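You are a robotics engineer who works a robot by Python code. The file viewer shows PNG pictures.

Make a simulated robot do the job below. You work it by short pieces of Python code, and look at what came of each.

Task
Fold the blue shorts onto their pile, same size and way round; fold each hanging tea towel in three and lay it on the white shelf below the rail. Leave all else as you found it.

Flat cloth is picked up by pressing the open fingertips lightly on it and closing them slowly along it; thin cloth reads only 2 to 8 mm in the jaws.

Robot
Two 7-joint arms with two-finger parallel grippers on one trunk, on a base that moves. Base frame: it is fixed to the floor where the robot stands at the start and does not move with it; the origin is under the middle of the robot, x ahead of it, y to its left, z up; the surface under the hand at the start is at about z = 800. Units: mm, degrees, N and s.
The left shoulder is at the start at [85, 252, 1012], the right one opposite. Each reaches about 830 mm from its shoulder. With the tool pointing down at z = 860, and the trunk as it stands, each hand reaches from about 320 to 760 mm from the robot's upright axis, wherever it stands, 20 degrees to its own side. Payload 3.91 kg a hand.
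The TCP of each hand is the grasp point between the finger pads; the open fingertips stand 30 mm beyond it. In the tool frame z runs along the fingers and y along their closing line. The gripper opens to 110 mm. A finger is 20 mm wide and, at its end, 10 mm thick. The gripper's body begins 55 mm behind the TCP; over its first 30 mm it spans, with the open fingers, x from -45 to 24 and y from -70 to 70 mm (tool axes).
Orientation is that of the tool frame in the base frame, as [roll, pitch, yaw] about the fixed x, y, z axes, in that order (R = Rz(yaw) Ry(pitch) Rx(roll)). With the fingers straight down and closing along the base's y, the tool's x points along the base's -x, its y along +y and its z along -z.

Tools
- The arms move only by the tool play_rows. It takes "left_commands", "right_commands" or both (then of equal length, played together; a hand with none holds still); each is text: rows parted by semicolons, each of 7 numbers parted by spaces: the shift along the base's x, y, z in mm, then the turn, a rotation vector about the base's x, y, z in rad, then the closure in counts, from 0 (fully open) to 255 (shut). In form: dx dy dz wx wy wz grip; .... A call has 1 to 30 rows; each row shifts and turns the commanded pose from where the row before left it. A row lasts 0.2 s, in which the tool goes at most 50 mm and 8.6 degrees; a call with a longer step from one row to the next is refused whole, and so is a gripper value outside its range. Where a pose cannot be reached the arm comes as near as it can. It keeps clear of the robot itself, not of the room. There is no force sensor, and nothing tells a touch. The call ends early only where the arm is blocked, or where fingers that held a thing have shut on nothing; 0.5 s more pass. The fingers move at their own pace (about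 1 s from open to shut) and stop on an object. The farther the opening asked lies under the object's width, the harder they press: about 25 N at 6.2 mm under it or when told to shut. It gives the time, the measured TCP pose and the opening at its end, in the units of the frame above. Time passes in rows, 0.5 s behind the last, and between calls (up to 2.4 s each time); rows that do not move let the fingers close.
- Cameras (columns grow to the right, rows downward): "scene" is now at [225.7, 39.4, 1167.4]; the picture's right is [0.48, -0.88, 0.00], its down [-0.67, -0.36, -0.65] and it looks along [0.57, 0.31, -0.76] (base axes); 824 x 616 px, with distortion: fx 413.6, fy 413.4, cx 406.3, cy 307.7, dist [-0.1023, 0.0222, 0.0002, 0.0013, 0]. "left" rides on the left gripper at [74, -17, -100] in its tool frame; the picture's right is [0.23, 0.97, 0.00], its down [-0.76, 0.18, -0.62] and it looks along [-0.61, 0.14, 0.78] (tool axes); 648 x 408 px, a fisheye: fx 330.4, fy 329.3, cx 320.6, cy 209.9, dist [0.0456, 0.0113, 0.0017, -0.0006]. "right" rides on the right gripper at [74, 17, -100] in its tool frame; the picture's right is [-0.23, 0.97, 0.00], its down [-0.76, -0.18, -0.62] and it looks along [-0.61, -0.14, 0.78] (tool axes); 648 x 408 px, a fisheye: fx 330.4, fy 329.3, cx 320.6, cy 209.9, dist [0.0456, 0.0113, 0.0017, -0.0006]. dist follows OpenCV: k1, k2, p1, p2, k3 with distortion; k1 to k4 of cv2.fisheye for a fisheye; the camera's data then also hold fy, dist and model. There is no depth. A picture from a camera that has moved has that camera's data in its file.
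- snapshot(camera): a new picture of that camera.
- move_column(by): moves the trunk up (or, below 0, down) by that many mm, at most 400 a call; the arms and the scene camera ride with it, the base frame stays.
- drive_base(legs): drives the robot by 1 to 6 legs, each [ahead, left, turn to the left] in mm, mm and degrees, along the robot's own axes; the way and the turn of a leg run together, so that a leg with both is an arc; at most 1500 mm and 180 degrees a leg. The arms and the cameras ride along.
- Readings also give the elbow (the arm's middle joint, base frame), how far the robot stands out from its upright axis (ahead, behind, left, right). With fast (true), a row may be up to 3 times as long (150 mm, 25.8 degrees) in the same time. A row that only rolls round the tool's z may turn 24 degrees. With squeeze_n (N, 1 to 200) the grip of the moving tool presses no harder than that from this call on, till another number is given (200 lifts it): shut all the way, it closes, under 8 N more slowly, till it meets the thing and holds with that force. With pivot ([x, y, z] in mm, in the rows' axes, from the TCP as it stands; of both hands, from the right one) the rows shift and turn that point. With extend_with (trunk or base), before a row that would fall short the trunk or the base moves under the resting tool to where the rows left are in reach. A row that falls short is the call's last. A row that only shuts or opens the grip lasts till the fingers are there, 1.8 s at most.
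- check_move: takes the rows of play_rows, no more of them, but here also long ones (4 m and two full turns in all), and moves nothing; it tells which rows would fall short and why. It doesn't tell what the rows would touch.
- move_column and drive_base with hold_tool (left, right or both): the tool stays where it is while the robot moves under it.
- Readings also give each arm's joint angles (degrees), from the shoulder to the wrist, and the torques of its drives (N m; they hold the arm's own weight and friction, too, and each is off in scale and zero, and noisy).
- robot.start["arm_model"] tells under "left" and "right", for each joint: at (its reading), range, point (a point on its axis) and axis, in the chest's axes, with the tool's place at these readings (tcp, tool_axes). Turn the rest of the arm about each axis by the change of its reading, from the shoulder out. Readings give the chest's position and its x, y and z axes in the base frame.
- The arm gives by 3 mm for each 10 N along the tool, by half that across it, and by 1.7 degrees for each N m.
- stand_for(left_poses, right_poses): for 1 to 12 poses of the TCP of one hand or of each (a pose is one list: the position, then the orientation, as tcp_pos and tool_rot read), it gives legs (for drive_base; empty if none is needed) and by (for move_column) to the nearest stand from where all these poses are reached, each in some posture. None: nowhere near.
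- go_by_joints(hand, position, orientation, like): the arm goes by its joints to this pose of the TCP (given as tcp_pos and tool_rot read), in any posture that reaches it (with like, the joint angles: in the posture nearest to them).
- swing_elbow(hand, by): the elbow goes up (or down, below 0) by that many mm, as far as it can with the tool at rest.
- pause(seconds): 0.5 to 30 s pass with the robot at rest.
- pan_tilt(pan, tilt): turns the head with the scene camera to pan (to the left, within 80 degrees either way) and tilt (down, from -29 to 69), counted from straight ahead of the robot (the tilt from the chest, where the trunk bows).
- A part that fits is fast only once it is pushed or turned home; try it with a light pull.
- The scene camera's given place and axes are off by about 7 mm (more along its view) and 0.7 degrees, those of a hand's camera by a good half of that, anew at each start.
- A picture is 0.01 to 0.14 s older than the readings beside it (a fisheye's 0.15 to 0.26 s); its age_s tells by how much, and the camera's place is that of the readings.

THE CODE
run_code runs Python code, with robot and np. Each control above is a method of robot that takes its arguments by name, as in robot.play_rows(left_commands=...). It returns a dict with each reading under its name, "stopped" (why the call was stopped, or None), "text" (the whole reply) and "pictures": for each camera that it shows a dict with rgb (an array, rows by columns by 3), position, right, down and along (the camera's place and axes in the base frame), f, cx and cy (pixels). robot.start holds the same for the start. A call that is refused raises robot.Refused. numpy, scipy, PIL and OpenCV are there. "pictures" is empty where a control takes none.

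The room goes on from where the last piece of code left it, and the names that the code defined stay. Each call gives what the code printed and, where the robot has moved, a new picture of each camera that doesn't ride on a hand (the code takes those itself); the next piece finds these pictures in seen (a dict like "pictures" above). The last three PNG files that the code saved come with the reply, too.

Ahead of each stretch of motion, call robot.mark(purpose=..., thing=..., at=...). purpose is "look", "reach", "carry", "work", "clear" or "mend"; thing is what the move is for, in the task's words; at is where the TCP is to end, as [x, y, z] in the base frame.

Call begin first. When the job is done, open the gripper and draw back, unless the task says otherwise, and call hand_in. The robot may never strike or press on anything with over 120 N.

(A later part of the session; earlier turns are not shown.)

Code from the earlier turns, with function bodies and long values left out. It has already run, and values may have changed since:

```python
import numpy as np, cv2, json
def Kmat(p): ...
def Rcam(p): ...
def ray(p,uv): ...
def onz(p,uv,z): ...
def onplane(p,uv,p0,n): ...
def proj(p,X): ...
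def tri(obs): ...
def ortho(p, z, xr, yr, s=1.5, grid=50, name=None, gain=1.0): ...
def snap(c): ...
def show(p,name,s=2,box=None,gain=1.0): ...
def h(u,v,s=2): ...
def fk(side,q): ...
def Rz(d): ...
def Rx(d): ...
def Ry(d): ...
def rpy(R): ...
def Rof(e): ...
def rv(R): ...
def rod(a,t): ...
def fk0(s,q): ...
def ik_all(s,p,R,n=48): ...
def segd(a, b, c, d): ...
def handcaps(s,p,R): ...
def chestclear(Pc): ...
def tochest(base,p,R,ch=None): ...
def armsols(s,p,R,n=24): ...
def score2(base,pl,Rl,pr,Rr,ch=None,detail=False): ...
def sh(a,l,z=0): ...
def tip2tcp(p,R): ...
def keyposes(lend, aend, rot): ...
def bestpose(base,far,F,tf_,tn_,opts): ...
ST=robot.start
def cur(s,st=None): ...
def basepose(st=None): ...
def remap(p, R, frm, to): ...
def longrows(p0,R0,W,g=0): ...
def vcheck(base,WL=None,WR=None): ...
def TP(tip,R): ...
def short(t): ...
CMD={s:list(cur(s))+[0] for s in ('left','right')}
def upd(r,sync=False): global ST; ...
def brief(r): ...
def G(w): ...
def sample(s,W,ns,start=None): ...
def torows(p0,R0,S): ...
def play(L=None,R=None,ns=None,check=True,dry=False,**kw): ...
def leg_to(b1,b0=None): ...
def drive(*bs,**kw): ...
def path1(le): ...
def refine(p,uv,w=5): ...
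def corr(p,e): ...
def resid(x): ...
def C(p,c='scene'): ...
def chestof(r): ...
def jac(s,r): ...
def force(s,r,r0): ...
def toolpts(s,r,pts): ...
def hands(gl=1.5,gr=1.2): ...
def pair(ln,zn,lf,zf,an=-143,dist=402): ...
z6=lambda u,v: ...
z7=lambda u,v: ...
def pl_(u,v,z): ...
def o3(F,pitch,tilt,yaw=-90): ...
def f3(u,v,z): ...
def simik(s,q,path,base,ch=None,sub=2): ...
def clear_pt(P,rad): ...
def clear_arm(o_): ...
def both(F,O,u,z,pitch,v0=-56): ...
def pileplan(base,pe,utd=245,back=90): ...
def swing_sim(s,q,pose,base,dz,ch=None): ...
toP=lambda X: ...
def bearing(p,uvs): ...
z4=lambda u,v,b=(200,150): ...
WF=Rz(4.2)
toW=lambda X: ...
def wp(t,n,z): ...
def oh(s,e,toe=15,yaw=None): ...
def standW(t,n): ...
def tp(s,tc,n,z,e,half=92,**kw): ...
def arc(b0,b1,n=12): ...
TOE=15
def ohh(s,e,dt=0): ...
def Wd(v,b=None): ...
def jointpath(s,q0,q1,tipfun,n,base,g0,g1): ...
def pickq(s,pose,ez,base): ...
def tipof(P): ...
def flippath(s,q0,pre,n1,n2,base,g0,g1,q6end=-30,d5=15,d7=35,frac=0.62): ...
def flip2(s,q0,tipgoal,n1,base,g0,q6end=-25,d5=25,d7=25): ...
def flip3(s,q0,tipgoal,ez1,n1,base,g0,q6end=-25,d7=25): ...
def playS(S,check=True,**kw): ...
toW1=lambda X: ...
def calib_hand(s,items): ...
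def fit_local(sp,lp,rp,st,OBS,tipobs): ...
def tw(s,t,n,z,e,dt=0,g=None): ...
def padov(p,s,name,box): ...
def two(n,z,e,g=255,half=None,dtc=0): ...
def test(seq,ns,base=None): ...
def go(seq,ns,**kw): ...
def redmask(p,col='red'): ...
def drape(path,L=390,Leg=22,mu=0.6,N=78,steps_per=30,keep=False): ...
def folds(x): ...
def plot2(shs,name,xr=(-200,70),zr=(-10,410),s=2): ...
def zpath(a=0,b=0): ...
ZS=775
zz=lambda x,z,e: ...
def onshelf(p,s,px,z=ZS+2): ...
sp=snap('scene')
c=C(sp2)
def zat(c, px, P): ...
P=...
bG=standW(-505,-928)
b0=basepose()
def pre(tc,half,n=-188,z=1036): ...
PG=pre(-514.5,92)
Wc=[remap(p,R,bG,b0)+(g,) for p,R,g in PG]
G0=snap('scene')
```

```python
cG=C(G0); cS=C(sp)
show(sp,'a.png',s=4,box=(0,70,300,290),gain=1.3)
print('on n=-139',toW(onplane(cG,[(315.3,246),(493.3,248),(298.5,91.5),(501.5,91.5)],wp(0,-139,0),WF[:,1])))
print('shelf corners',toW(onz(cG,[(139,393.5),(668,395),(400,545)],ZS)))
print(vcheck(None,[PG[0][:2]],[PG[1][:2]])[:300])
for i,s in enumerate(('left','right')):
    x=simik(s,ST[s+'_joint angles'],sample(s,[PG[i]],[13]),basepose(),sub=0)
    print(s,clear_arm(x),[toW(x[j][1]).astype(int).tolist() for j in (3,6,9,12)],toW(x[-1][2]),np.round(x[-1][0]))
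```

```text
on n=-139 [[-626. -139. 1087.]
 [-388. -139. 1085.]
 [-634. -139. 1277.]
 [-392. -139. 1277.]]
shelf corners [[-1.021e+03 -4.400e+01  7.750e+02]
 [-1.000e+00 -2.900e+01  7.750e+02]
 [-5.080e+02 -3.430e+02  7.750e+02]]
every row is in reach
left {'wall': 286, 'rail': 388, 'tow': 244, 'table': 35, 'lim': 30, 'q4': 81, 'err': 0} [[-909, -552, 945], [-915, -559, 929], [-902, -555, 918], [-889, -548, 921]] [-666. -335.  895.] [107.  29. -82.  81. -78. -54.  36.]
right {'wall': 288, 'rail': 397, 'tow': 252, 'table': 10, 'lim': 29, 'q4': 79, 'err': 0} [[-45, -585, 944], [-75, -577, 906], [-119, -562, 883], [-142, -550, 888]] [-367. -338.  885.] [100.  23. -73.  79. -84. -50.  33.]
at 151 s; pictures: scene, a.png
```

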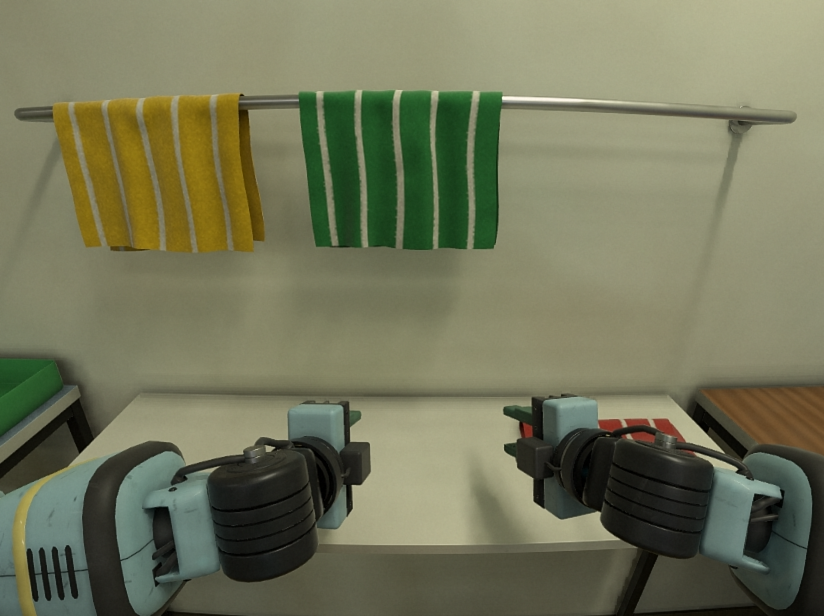

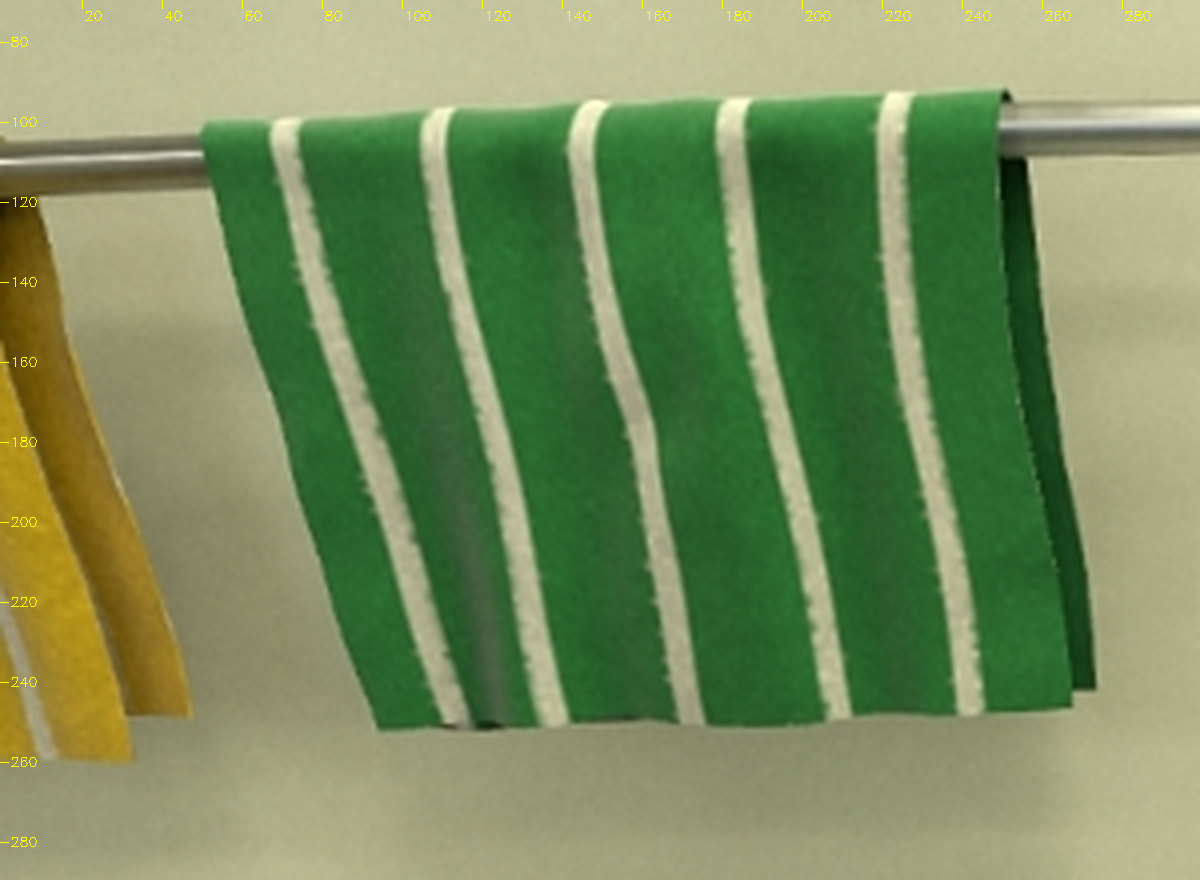

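```python
pairs={'FL':((315.3,246),(93.3,252)),'s1':((334.5,245.3),(113,250.3)),'s2':((364.5,246.7),(137.5,251)),'s3':((398.5,248.3),(172.5,250.7)),'s4':((435,248),(209,249.3)),'s5':((469.7,248.3),(242,248)),'FR':((493.3,248),(267.3,246.3)),'BR':((495.5,243.5),(273.3,241.7)),'TL':((298.5,92),(50,100.5)),'TR':((501.5,92),(250,92.5))}
for k,(a,b) in pairs.items():
    X=tri([(cG,a),(cS,b)]); print(k,toW1(X[0]),np.round(X[1],1))
```

```text
FL [-624.4 -145.2 1088.3] [0.1 0.1]
s1 [-599.5 -140.5 1088.3] [0.2 0.2]
s2 [-557.8 -154.9 1089.7] [0.1 0.1]
s3 [-514.1 -148.7 1086.5] [0.2 0.2]
s4 [-466.3 -145.5 1086.1] [0.1 0.1]
s5 [-421.1 -148.6 1087. ] [0. 0.]
FR [-389.  -142.4 1086.5] [0.2 0.2]
BR [-383.6 -128.  1089.1] [0.2 0.2]
TL [-632.3 -144.3 1276.1] [0.3 0.3]
TR [-391.7 -137.  1276.5] [0.2 0.2]
at 151 s; pictures: none, as the robot has not moved
```

```python
PG=pre(-506.5,89,n=-183,z=1038)
robot.mark(purpose='reach',thing='green tea towel',at=list(map(float,PG[1][0])))
r=play(L=[PG[0]],R=[PG[1]],ns=[13])
G1=snap('scene'); stG=dict(ST); show(G1,'s.png',s=4,box=(270,170,560,400))
lG,rG=hands(1.7,1.5)
```

```text
t 153.9 stopped None base [-161.6, -59.9, 94.0] chest [-167.4, 9.5, 1023.8]
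left [-319.9, 654.9, 1026.5] [46.1, -10.4, 173.4] w 44.8 tip [-313.7  675.9 1047. ] err [-0.9 -0.7 -0. ] q [107.4, 27.5, -82.3, 79.9, -77.3, -54.3, 35.9] elbow [-566.9, 294.9, 923.0]
right [-125.1, 666.6, 1016.2] [-46.1, -10.5, 15.0] w 41.8 tip [-134.4  686.5 1036.7] err [-0.9 -0.3 -0.3] q [101.3, 23.7, -74.0, 78.3, -83.6, -49.9, 34.3] elbow [170.1, 341.9, 892.0]
["left joints allow a turn about the tool's z of: [230.0, -130.0]", "right joints allow a turn about the tool's z of: [130.0, -210.0]"]
at 154 s; pictures: scene, s.png, l.png, r.png
```

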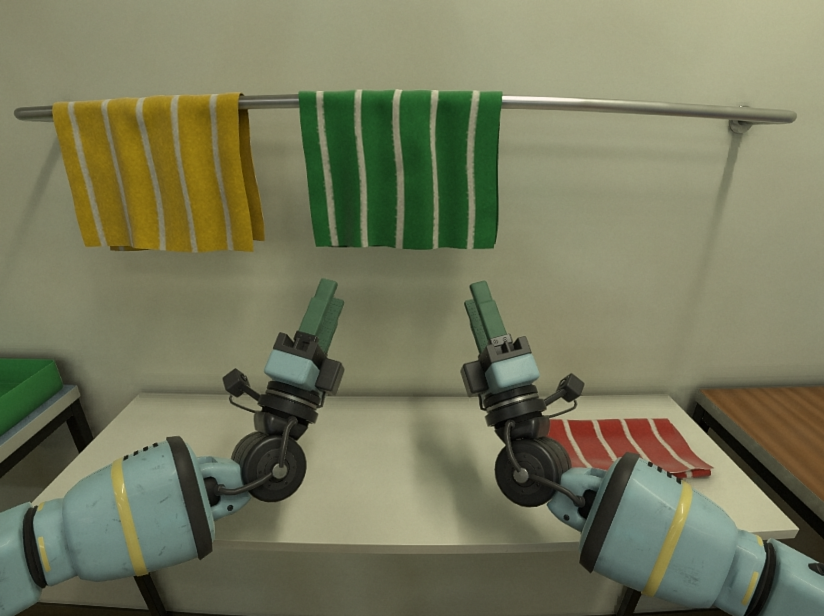

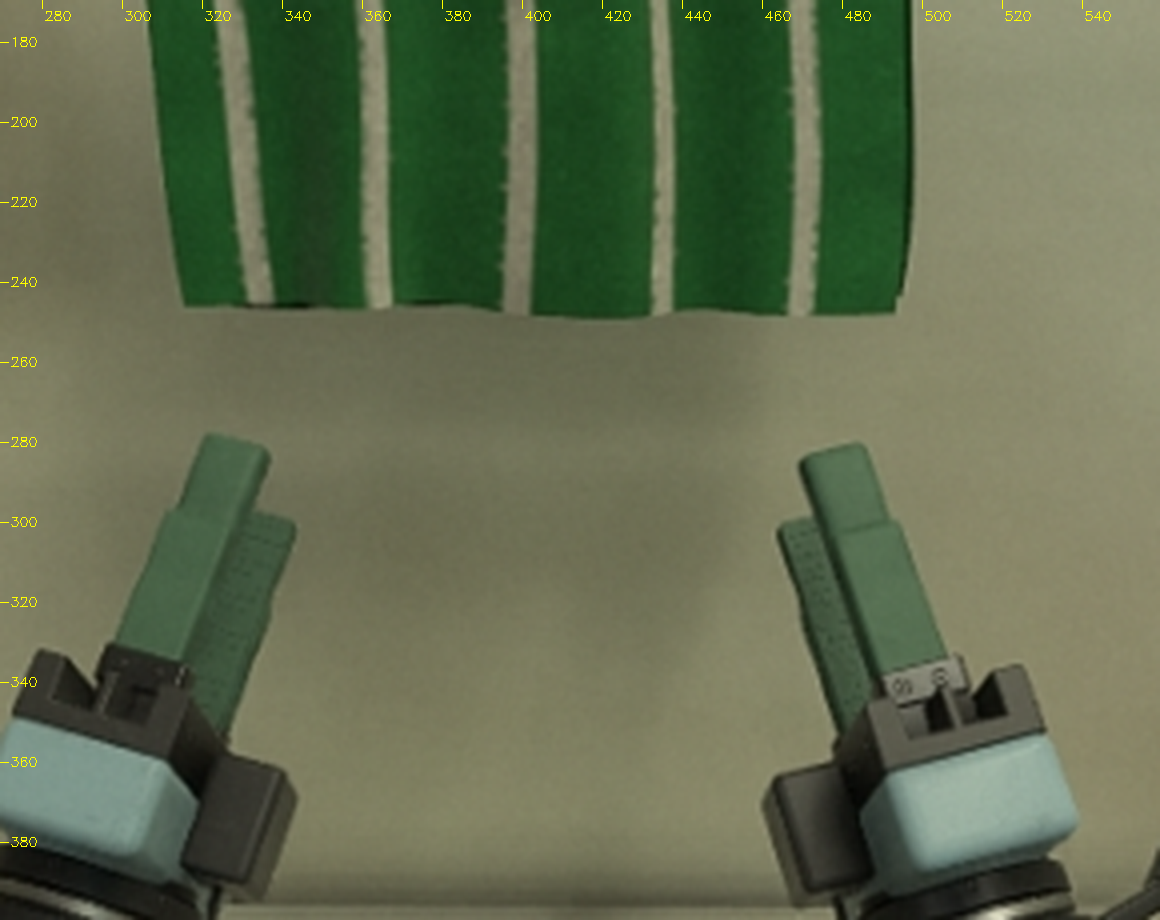

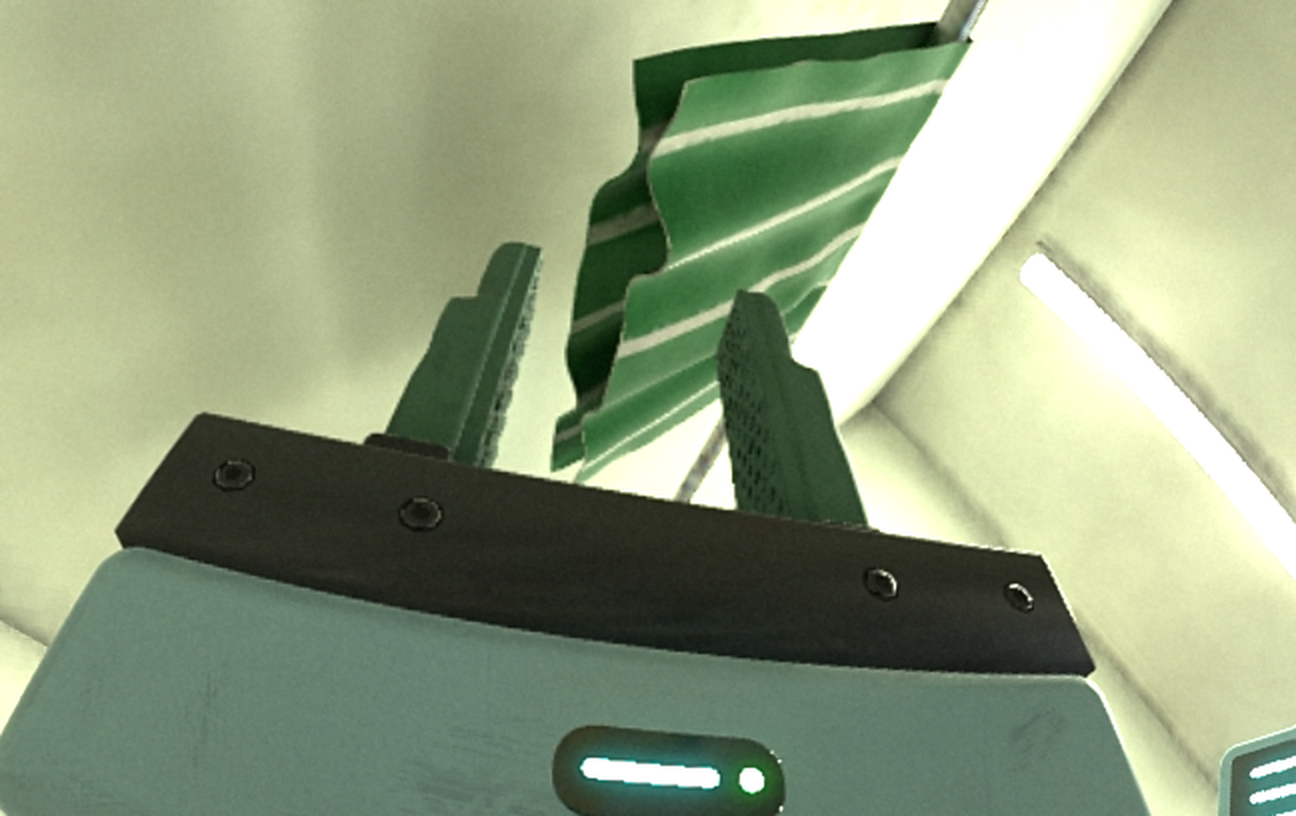

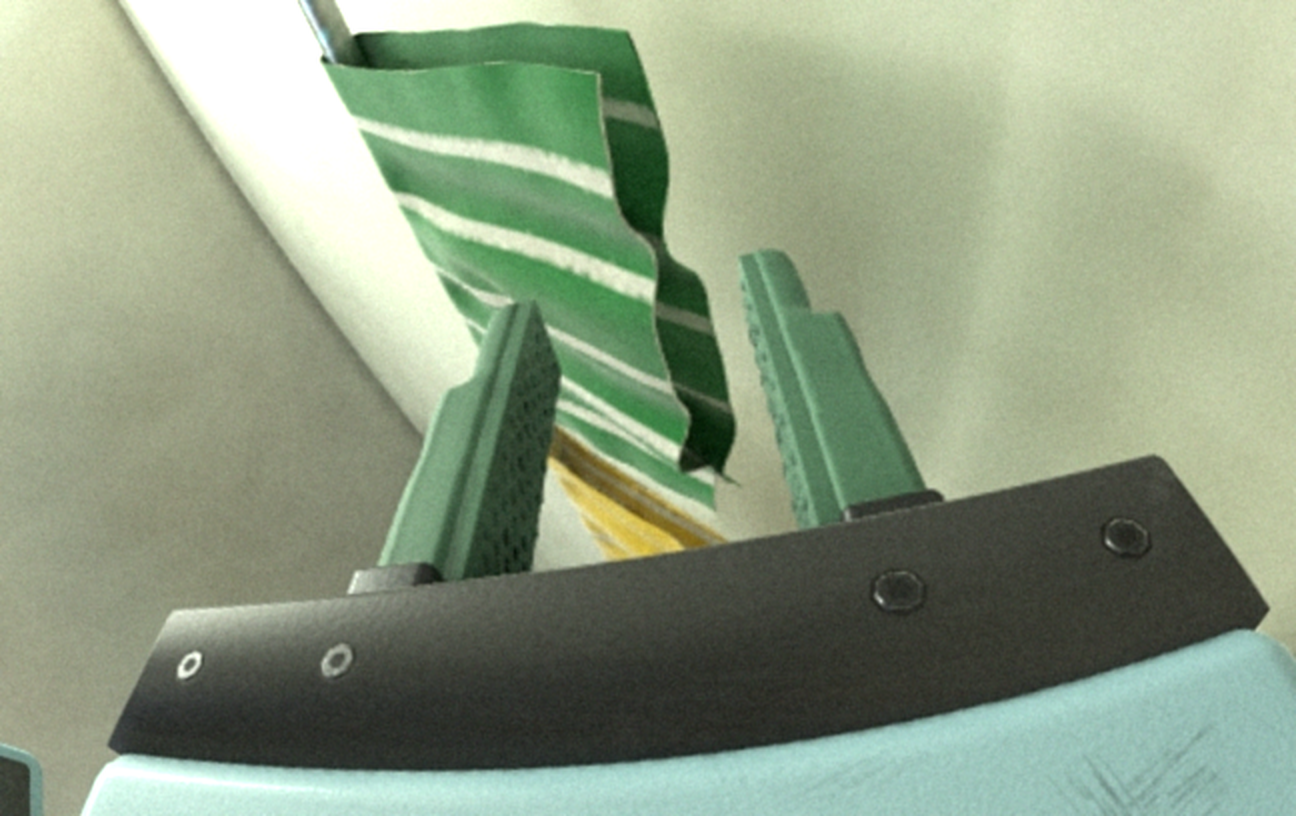

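```python
S2=lambda a,b:(2*a+.5,2*b+.5)
OBS={'FL':{'S':S2(315.3,246),'L':(686,81),'R':(716,513)},
'FR':{'S':S2(493.3,248),'L':(580,481),'R':(600,72)},
'BL':{'L':(634,60),'R':(740,485)},
'BR':{'S':S2(495.5,243.3),'L':(551,470),'R':(629,31)},
's1':{'S':S2(334.5,245.3),'L':(651,158)},
's2':{'S':S2(364.5,246.7),'L':(664,268),'R':(683,455)},
's3':{'S':S2(398.5,248.3),'L':(619,350),'R':(674,390)},
's4':{'S':S2(435,248),'R':(654,293)},
's5':{'S':S2(469.7,248.3),'L':(586,452),'R':(612,189)},
'b2':{'L':(588,237),'R':(731,412)},
'b3':{'L':(571,328),'R':(712,327)},
'b5':{'L':(553,440),'R':(657,119)}}
tipobs={'left':[S2(321,277.7),S2(337,282.5)],'right':[S2(485,280),S2(469,284)]}
dG,XG,camG=fit_local(G1,lG,rG,stG,OBS,tipobs)
show(lG,'a.png',s=8,box=(270,10,390,150),gain=2.0)
show(rG,'b.png',s=8,box=(270,0,390,140),gain=1.6)
```

```text
offsets (t,n,z) {'left': array([ 3.6, -9.2, -6.8]), 'right': array([ 0.6, -5.4,  4.2])} rms 0.92
FL [-624.7 -147.3 1088. ]  in left told [-628.3 -138.1 1094.9]  in right told [-625.3 -141.9 1083.8]
FR [-391.1 -144.3 1087.6]  in left told [-394.7 -135.1 1094.4]  in right told [-391.8 -139.  1083.3]
BL [-622.  -128.2 1086. ]  in left told [-625.6 -119.  1092.8]  in right told [-622.7 -122.9 1081.7]
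BR [-386.1 -129.1 1089.5]  in left told [-389.7 -119.9 1096.4]  in right told [-386.8 -123.8 1085.3]
s1 [-598.  -143.6 1087.4]  in left told [-601.6 -134.3 1094.2]  in right told [-598.6 -138.2 1083.1]
s2 [-559.3 -156.5 1090.3]  in left told [-562.8 -147.3 1097.2]  in right told [-559.9 -151.2 1086.1]
s3 [-515.2 -152.3 1087. ]  in left told [-518.8 -143.1 1093.9]  in right told [-515.9 -147.  1082.8]
s4 [-467.5 -148.5 1086.7]  in left told [-471.  -139.3 1093.6]  in right told [-468.1 -143.1 1082.5]
s5 [-423.9 -151.4 1088.1]  in left told [-427.4 -142.2 1095. ]  in right told [-424.5 -146.1 1083.9]
b2 [-554.9 -128.3 1083.2]  in left told [-558.5 -119.1 1090.1]  in right told [-555.5 -123.  1079. ]
b3 [-504.1 -126.5 1086.3]  in left told [-507.7 -117.2 1093.2]  in right told [-504.7 -121.1 1082.1]
b5 [-416.2 -125.9 1090.5]  in left told [-419.7 -116.7 1097.3]  in right told [-416.8 -120.6 1086.2]
at 154 s; pictures: a.png, b.png
```

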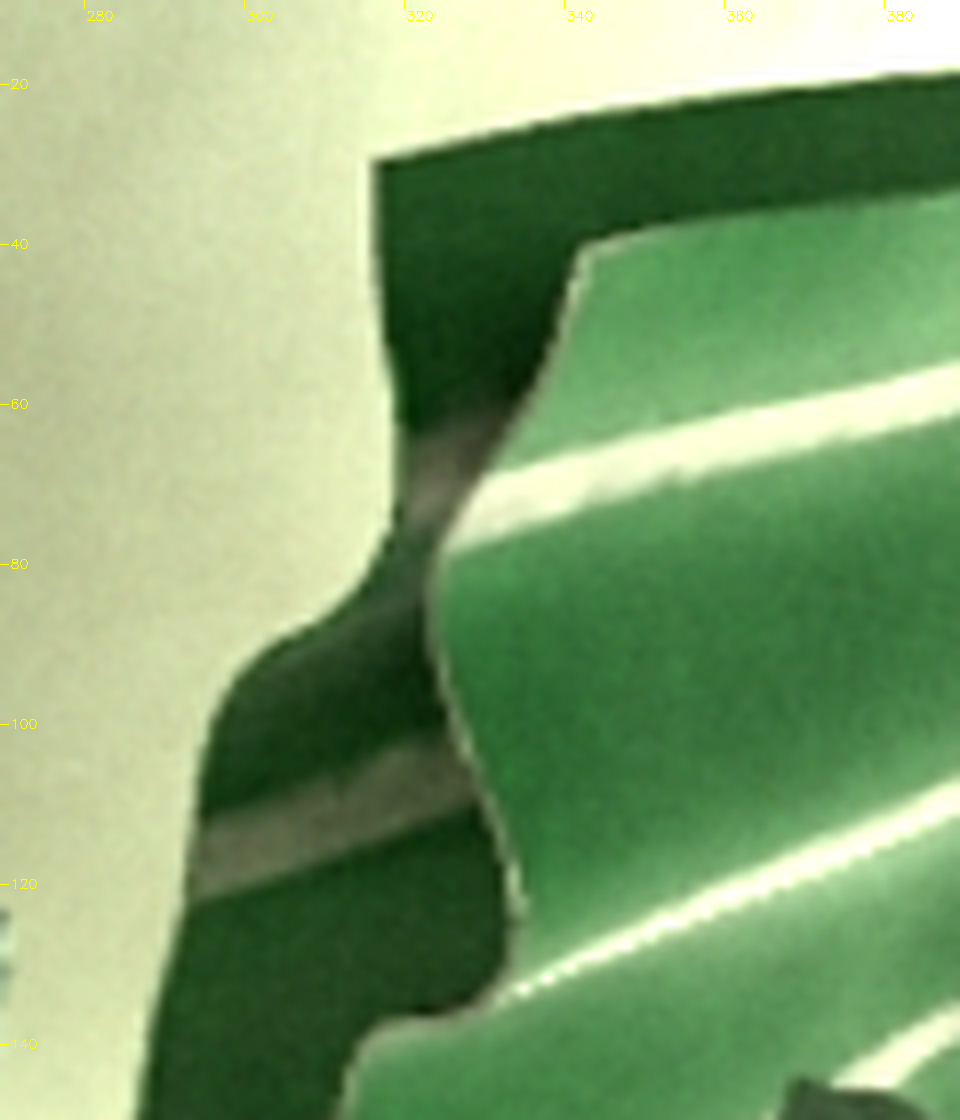

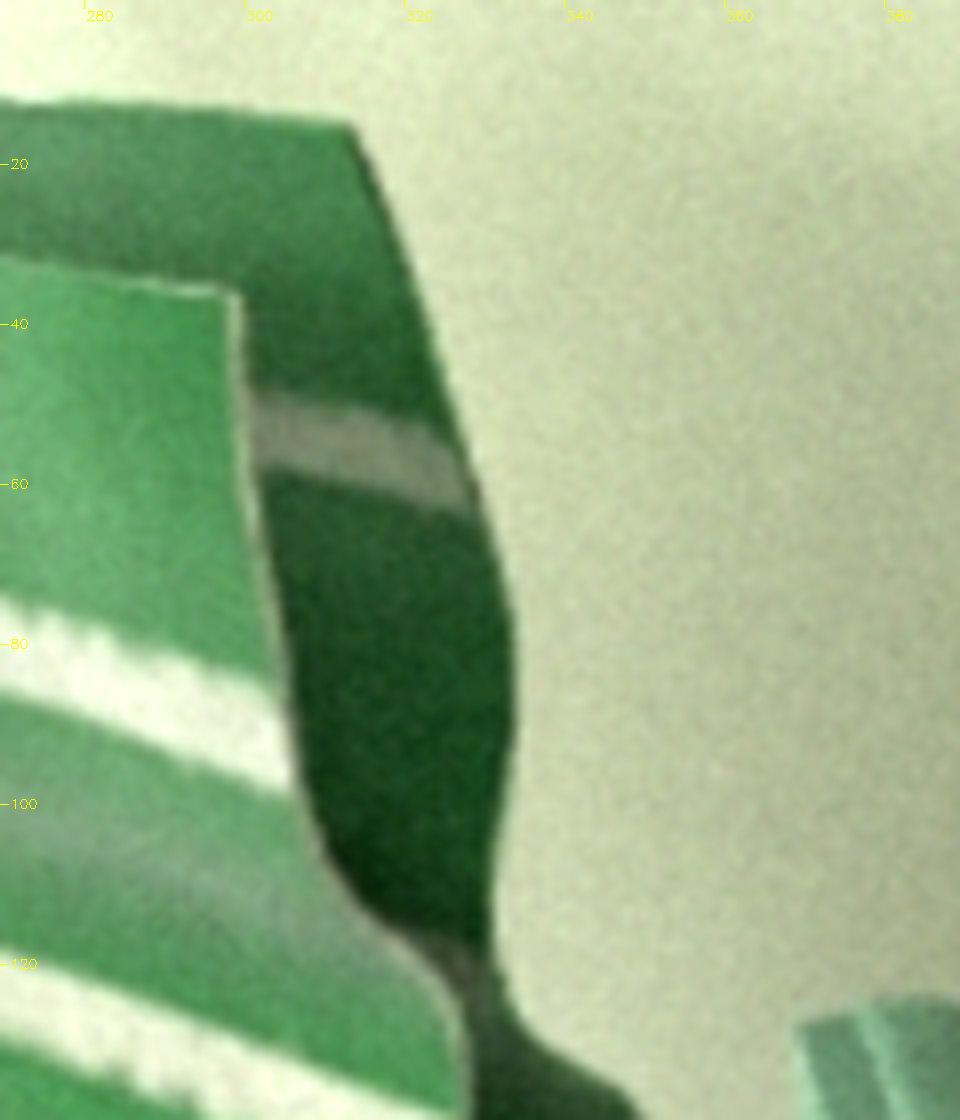

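```python
zp=lambda box,pts,s=8:[(box[0]+u/s-.5,box[1]+v/s-.5) for u,v in pts]
bl=(270,10); br=(270,0)
fL=zp(bl,[(582,248),(560,325),(535,395),(480,475),(440,555),(428,600),(440,685),(478,790),(505,860),(522,920),(505,980),(470,1012),(370,1035)])
bL=zp(bl,[(373,160),(378,290),(395,400),(395,500),(380,560),(340,605),(270,645),(215,705),(195,825),(185,905)])
print('front L',toW(onz(camG['L'],fL,1088))[:,:2].tolist())
for z in (1083,1086): print('back L',z,toW(onz(camG['L'],bL,z))[:,:2].tolist())
fR=zp(br,[(240,293),(245,450),(268,580),(290,700),(300,790),(330,865),(390,930),(450,1000),(468,1080)])
bR=zp(br,[(352,125),(405,260),(445,410),(480,510),(513,620),(515,720),(495,860),(493,950),(530,1035),(630,1090)])
print('front R',toW(onz(camG['R'],fR,1088))[:,:2].tolist())
print('back R',toW(onz(camG['R'],bR,1090))[:,:2].tolist())
print(TOE)
```

```text
front L [[-624.0, -147.0], [-618.0, -147.0], [-612.0, -146.0], [-603.0, -144.0], [-595.0, -142.0], [-591.0, -142.0], [-585.0, -145.0], [-579.0, -152.0], [-575.0, -157.0], [-572.0, -160.0], [-565.0, -160.0], [-560.0, -158.0], [-550.0, -149.0]]
back L 1083 [[-624.0, -130.0], [-615.0, -134.0], [-608.0, -138.0], [-600.0, -140.0], [-595.0, -141.0], [-589.0, -138.0], [-581.0, -131.0], [-572.0, -127.0], [-559.0, -127.0], [-551.0, -128.0]]
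back L 1086 [[-622.0, -127.0], [-613.0, -131.0], [-606.0, -135.0], [-598.0, -138.0], [-593.0, -138.0], [-587.0, -135.0], [-578.0, -129.0], [-569.0, -124.0], [-556.0, -125.0], [-548.0, -125.0]]
front R [[-392.0, -144.0], [-402.0, -147.0], [-411.0, -149.0], [-420.0, -150.0], [-427.0, -151.0], [-434.0, -151.0], [-443.0, -147.0], [-453.0, -143.0], [-461.0, -144.0]]
back R [[-386.0, -129.0], [-397.0, -128.0], [-410.0, -127.0], [-419.0, -126.0], [-429.0, -126.0], [-437.0, -128.0], [-447.0, -133.0], [-454.0, -136.0], [-465.0, -134.0], [-479.0, -125.0]]
15
at 154 s; pictures: none, as the robot has not moved
```

```python
def lowf(s,t,n,z,w,d,e=45,dt=0,g=None):
    R=ohh(s,e,dt); sg=-1 if s=='left' else 1
    p=wp(t,n,z)-d[s]-R@np.array([0,sg*w/2,30.])
    return (p,R,G(w) if g is None else g)
print(ohh('left',45).T@WF, ohh('right',45).T@WF)
WL=[lowf('left',-568,-147,1075,44,dG),lowf('left',-570,-141,1098,44,dG),lowf('left',-594,-130,1110,44,dG)]
WR=[lowf('right',-421,-144,1075,44,dG),lowf('right',-421,-138,1098,44,dG),lowf('right',-421,-130,1110,44,dG)]
print([toW1(w[0]) for w in WL],toW1(CMD['left'][0]))
robot.mark(purpose='reach',thing='green tea towel',at=list(map(float,WR[-1][0])))
r=play(L=WL,R=WR,ns=[5,3,4])
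G2=snap('scene'); show(G2,'s.png',s=4,box=(270,130,560,360))
l2,r2=hands(1.7,1.5)
```

```text
[[-9.65925826e-01  1.83012702e-01  1.83012702e-01]
 [-2.12222310e-16 -7.07106781e-01  7.07106781e-01]
 [ 2.58819045e-01  6.83012702e-01  6.83012702e-01]] [[ 9.65925826e-01  1.83012702e-01  1.83012702e-01]
 [-2.19181291e-16  7.07106781e-01 -7.07106781e-01]
 [-2.58819045e-01  6.83012702e-01  6.83012702e-01]]
[array([-579.3, -173.8, 1076.9]), array([-581.3, -167.8, 1099.9]), array([-605.3, -156.8, 1111.9])] [-606.3 -200.5 1026.5]
t 156.8 stopped None base [-161.6, -59.9, 94.0] chest [-167.4, 9.4, 1024.0]
left [-321.9, 699.0, 1111.8] [46.2, -10.3, 173.4] w 44.8 tip [-315.7  720.1 1132.2] err [-0.7 -0.3 -0.1] q [116.2, 22.7, -79.6, 69.3, -74.2, -45.3, 39.2] elbow [-542.1, 316.1, 969.0]
right [-130.8, 709.5, 1100.7] [-46.1, -10.6, 14.9] w 41.8 tip [-140.1  729.4 1121.1] err [-0.8  0.1 -0.1] q [110.1, 18.8, -70.4, 68.1, -81.2, -41.2, 36.7] elbow [142.0, 364.0, 939.0]
["left joints allow a turn about the tool's z of: [230.0, -130.0]", "right joints allow a turn about the tool's z of: [130.0, -220.0]"]
at 157 s; pictures: scene, s.png, l.png, r.png
```

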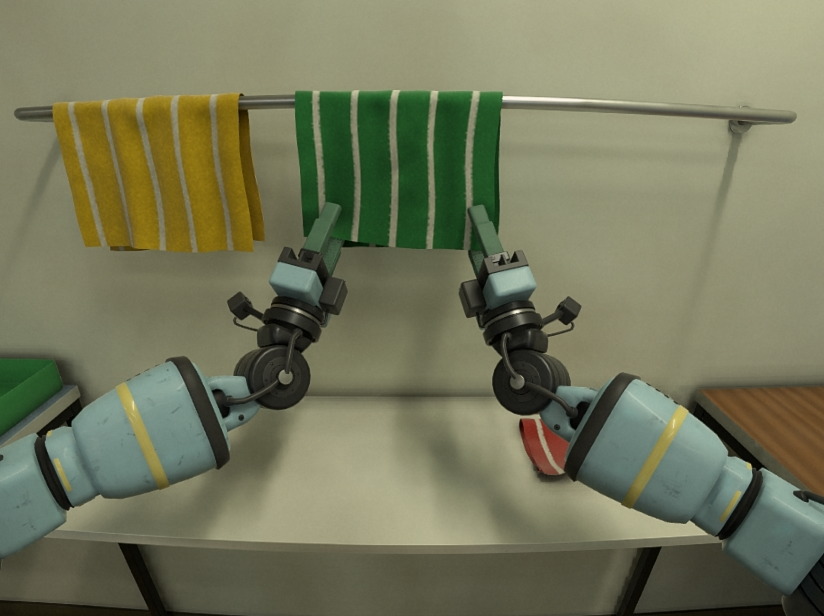

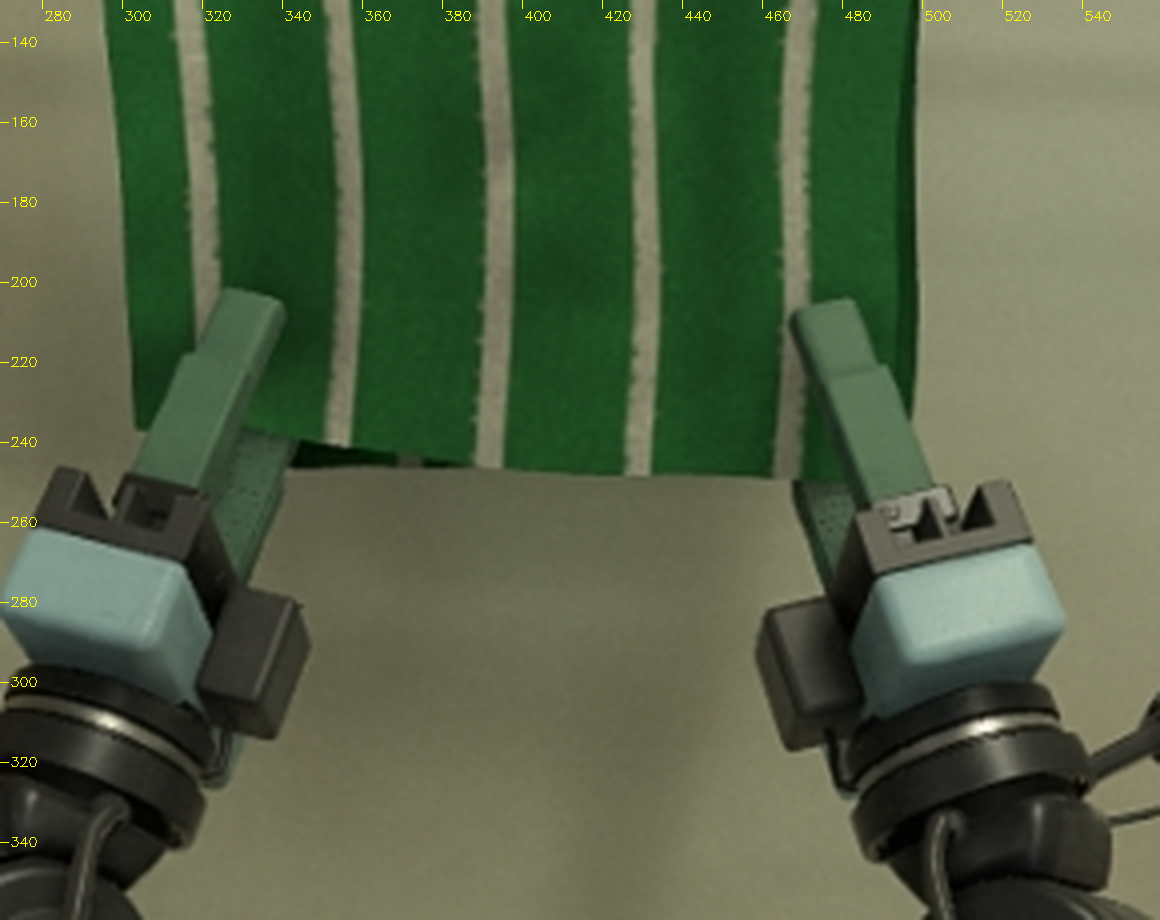

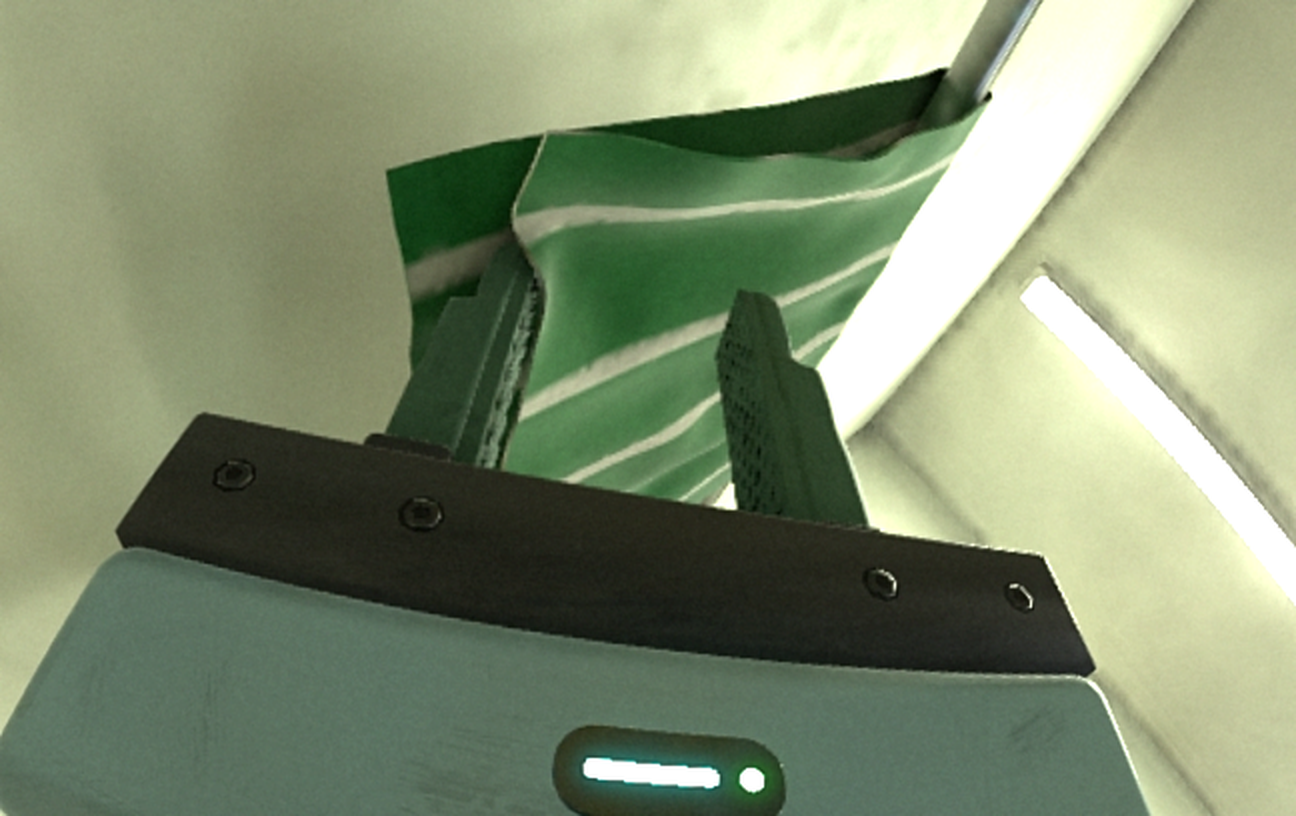

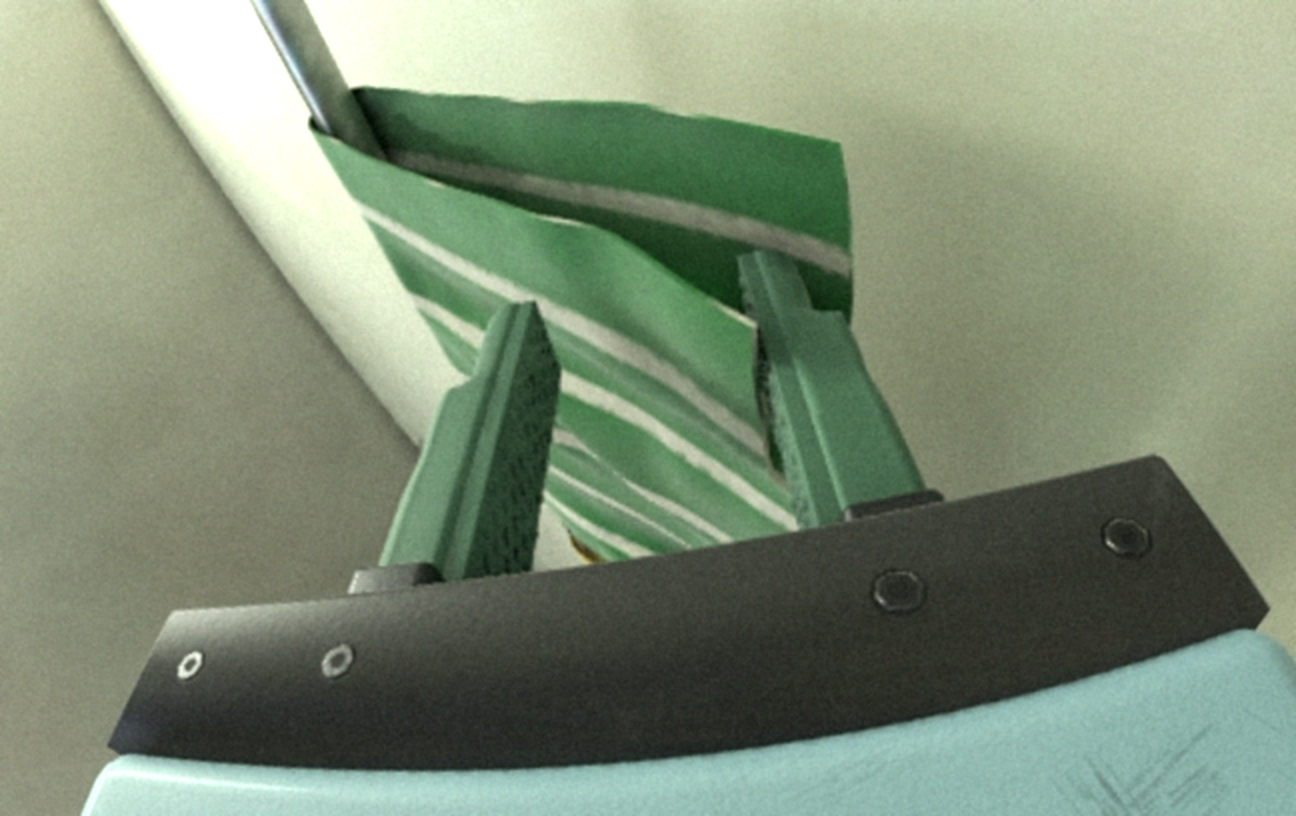

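```python
c2=C(G2)
def infinger(s,c,px,d,w=None):
    P,R=cur(s); sg=-1 if s=='left' else 1; w=ST[s+'_gripper_width'] if w is None else w
    o=P+d[s]+R@np.array([0,sg*w/2,30.]); X=onplane(c,px,o,R[:,1]); L=(X-o)@R
    return toW(X).tolist(),np.round(L[:,[0,2]]).tolist()
print('left',infinger('left',c2,[(330,236),(343,239.5)],dG))
print('right',infinger('right',c2,[(468,249.3),(482,249.7)],dG))
a=C(l2,'left'); a['position']=a['position']+dG['left']; b=C(r2,'right'); b['position']=b['position']+dG['right']
print('FL',toW1(tri([(c2,(303.3,236.7)),(a,h(546,132))])[0]))
print('s2',toW1(tri([(c2,(354,240.7)),(a,h(521,410))])[0]))
print('FR on z',toW(onz(b,[h(756,323)],1087)))
```

```text
left ([[-606.0, -139.0, 1100.0], [-588.0, -143.0, 1096.0]], [[8.0, -16.0], [-11.0, -16.0]])
right ([[-425.0, -154.0, 1087.0], [-407.0, -154.0, 1087.0]], [[-12.0, -31.0], [6.0, -36.0]])
FL [-642.4 -137.5 1098.8]
s2 [-573.9 -144.7 1095.7]
FR on z [[-393. -156. 1087.]]
at 157 s; pictures: none, as the robot has not moved
```

```python
robot.mark(purpose='reach',thing='green tea towel',at=list(map(float,lowf('left',-596,-121,1111,44,dG)[0])))
r=play(L=[lowf('left',-593,-123,1098,44,dG),lowf('left',-596,-121,1111,44,dG)],ns=[3,3])
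G2=snap('scene'); show(G2,'s.png',s=4,box=(270,130,560,360))
l2,r2=hands(1.7,1.5)
```

```text
t 159.1 stopped None base [-161.6, -59.9, 94.0] chest [-167.3, 9.4, 1024.0]
left [-324.4, 707.5, 1112.9] [46.2, -10.2, 173.4] w 44.8 tip [-318.3  728.6 1133.3] err [-0.5 -0.6 -0. ] q [117.3, 21.8, -81.1, 66.2, -74.9, -45.5, 42.0] elbow [-536.9, 318.9, 973.9]
right [-130.6, 709.5, 1100.7] [-46.1, -10.6, 14.9] w 41.8 tip [-139.9  729.4 1121.1] err [-0.6  0.1 -0.1] q [110.1, 18.8, -70.4, 68.1, -81.2, -41.2, 36.7] elbow [142.0, 364.0, 939.0]
["left joints allow a turn about the tool's z of: [230.0, -130.0]"]
at 159 s; pictures: scene, s.png, l.png, r.png
```

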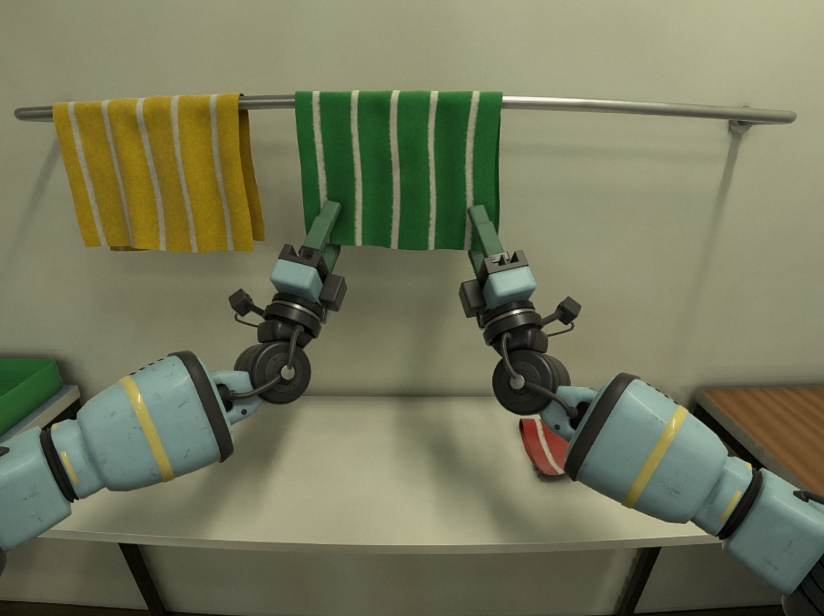

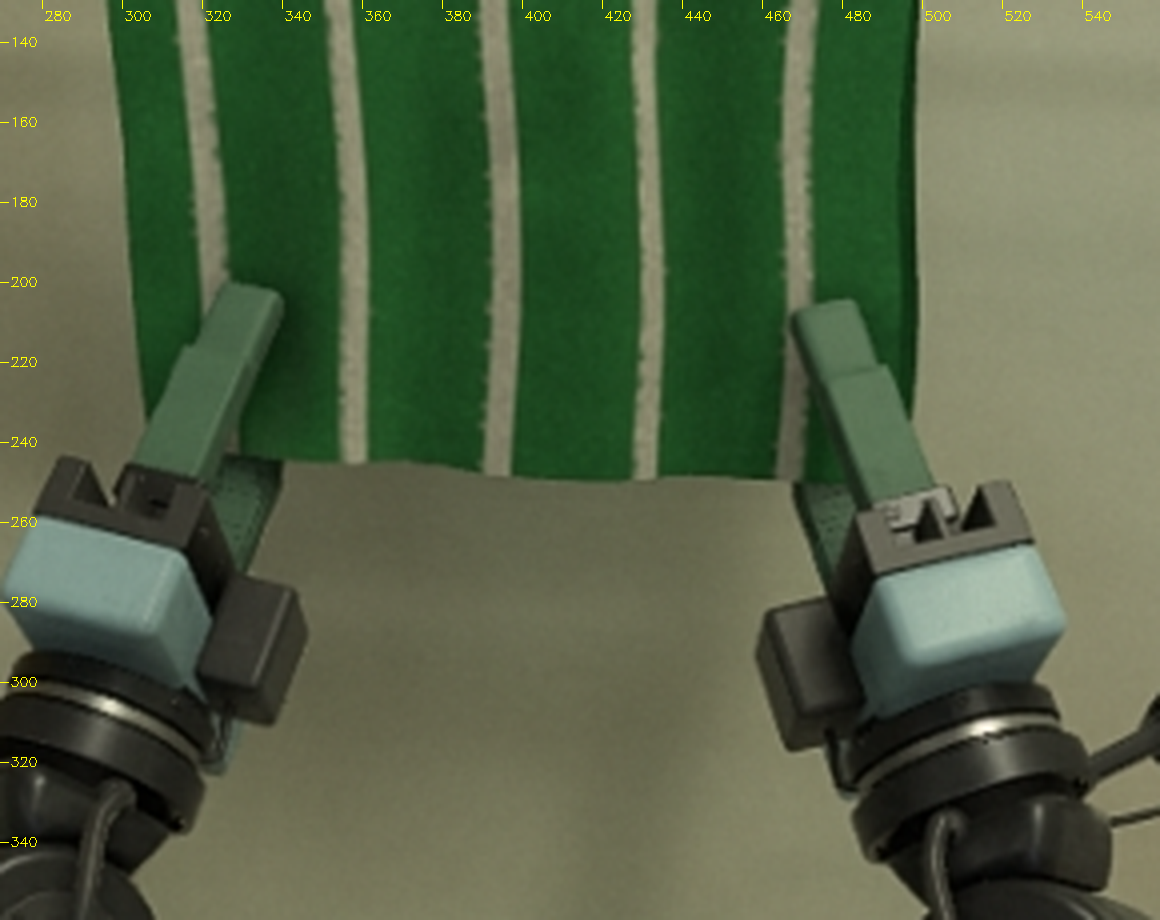

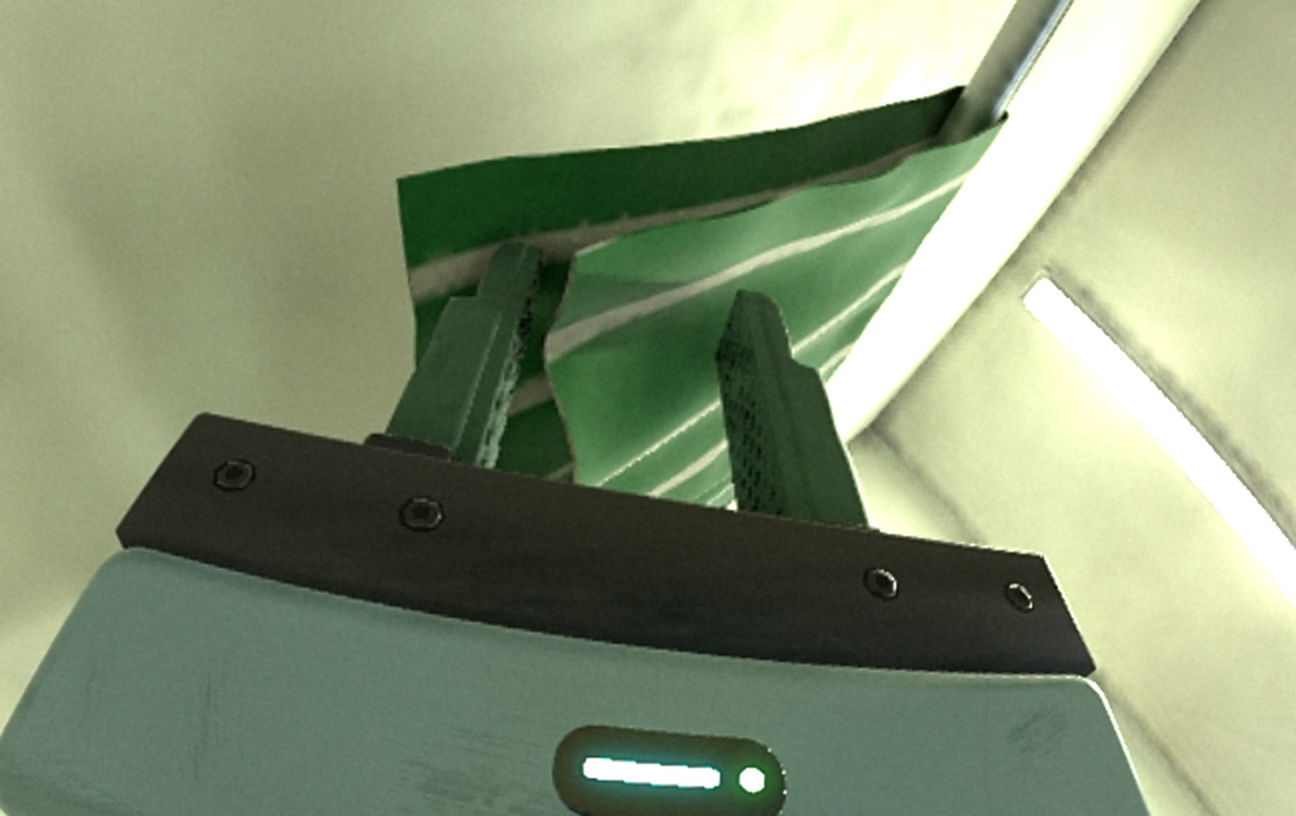

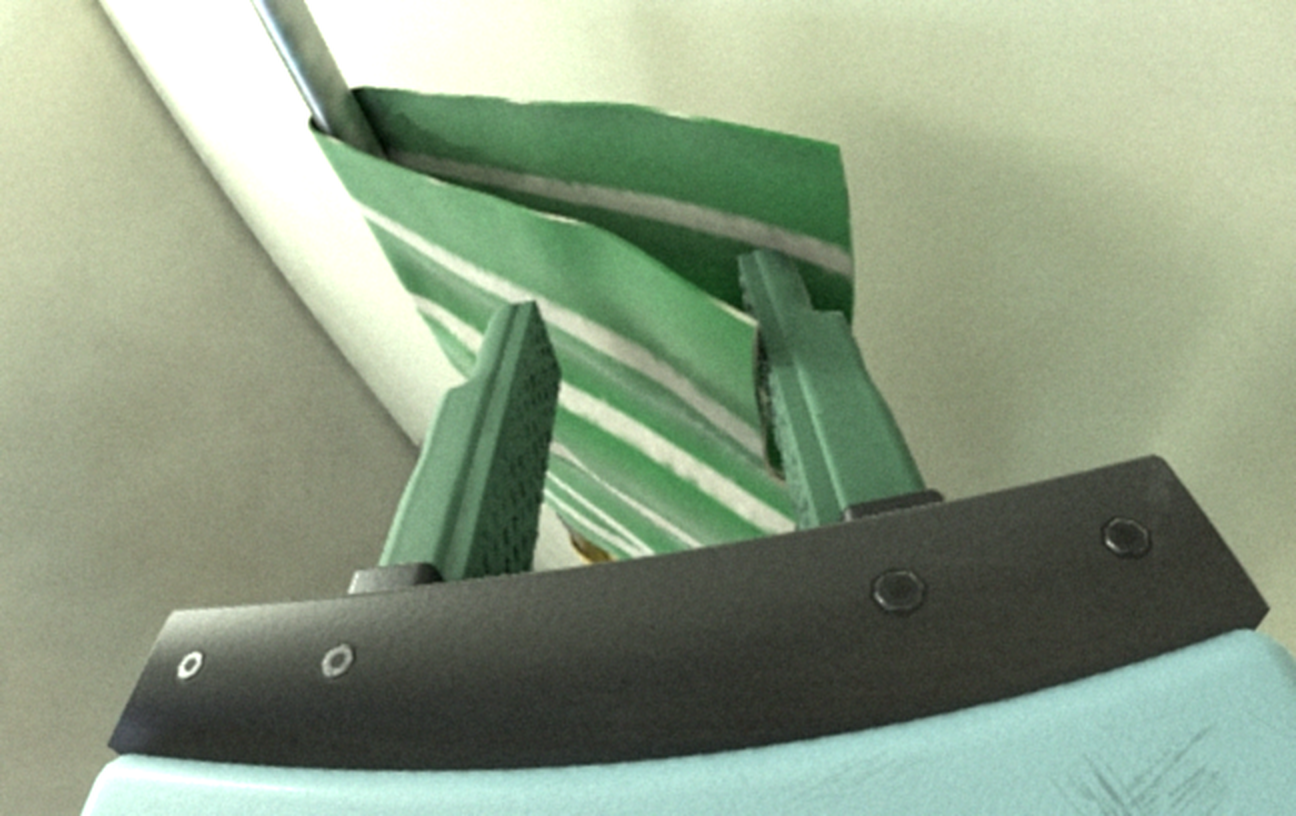

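```python
WL=[lowf('left',-598,-125,1114,2,dG,g=G(2)),lowf('left',-598,-125,1114,2,dG,g=255)]
WR=[lowf('right',-421,-129,1109,2,dG,g=G(2)),lowf('right',-421,-129,1109,2,dG,g=255)]
robot.mark(purpose='reach',thing='green tea towel',at=list(map(float,WR[-1][0])))
r=play(L=WL,R=WR,ns=[5,1])
G3=snap('scene'); show(G3,'s.png',s=4,box=(270,130,560,360))
l3,r3=hands(1.7,1.5)
```

```text
t 160.9 stopped None base [-161.6, -59.9, 94.0] chest [-167.3, 9.4, 1024.0]
left [-327.7, 718.4, 1101.1] [46.2, -10.7, 173.4] w 1.9 tip [-321.4  739.5 1121.5] err [-1.  -0.4  0. ] q [117.0, 20.3, -82.1, 61.7, -78.2, -45.7, 46.4] elbow [-528.9, 322.0, 972.0]
right [-131.7, 725.5, 1085.8] [-46.0, -10.6, 14.9] w 1.9 tip [-141.   745.4 1106.3] err [-0.5  0.3  0.8] q [110.5, 16.5, -72.3, 61.6, -85.9, -42.5, 43.4] elbow [128.1, 366.1, 939.0]
["left joints allow a turn about the tool's z of: [240.0, -120.0]", "right joints allow a turn about the tool's z of: [120.0, -220.0]"]
at 161 s; pictures: scene, s.png, l.png, r.png
```

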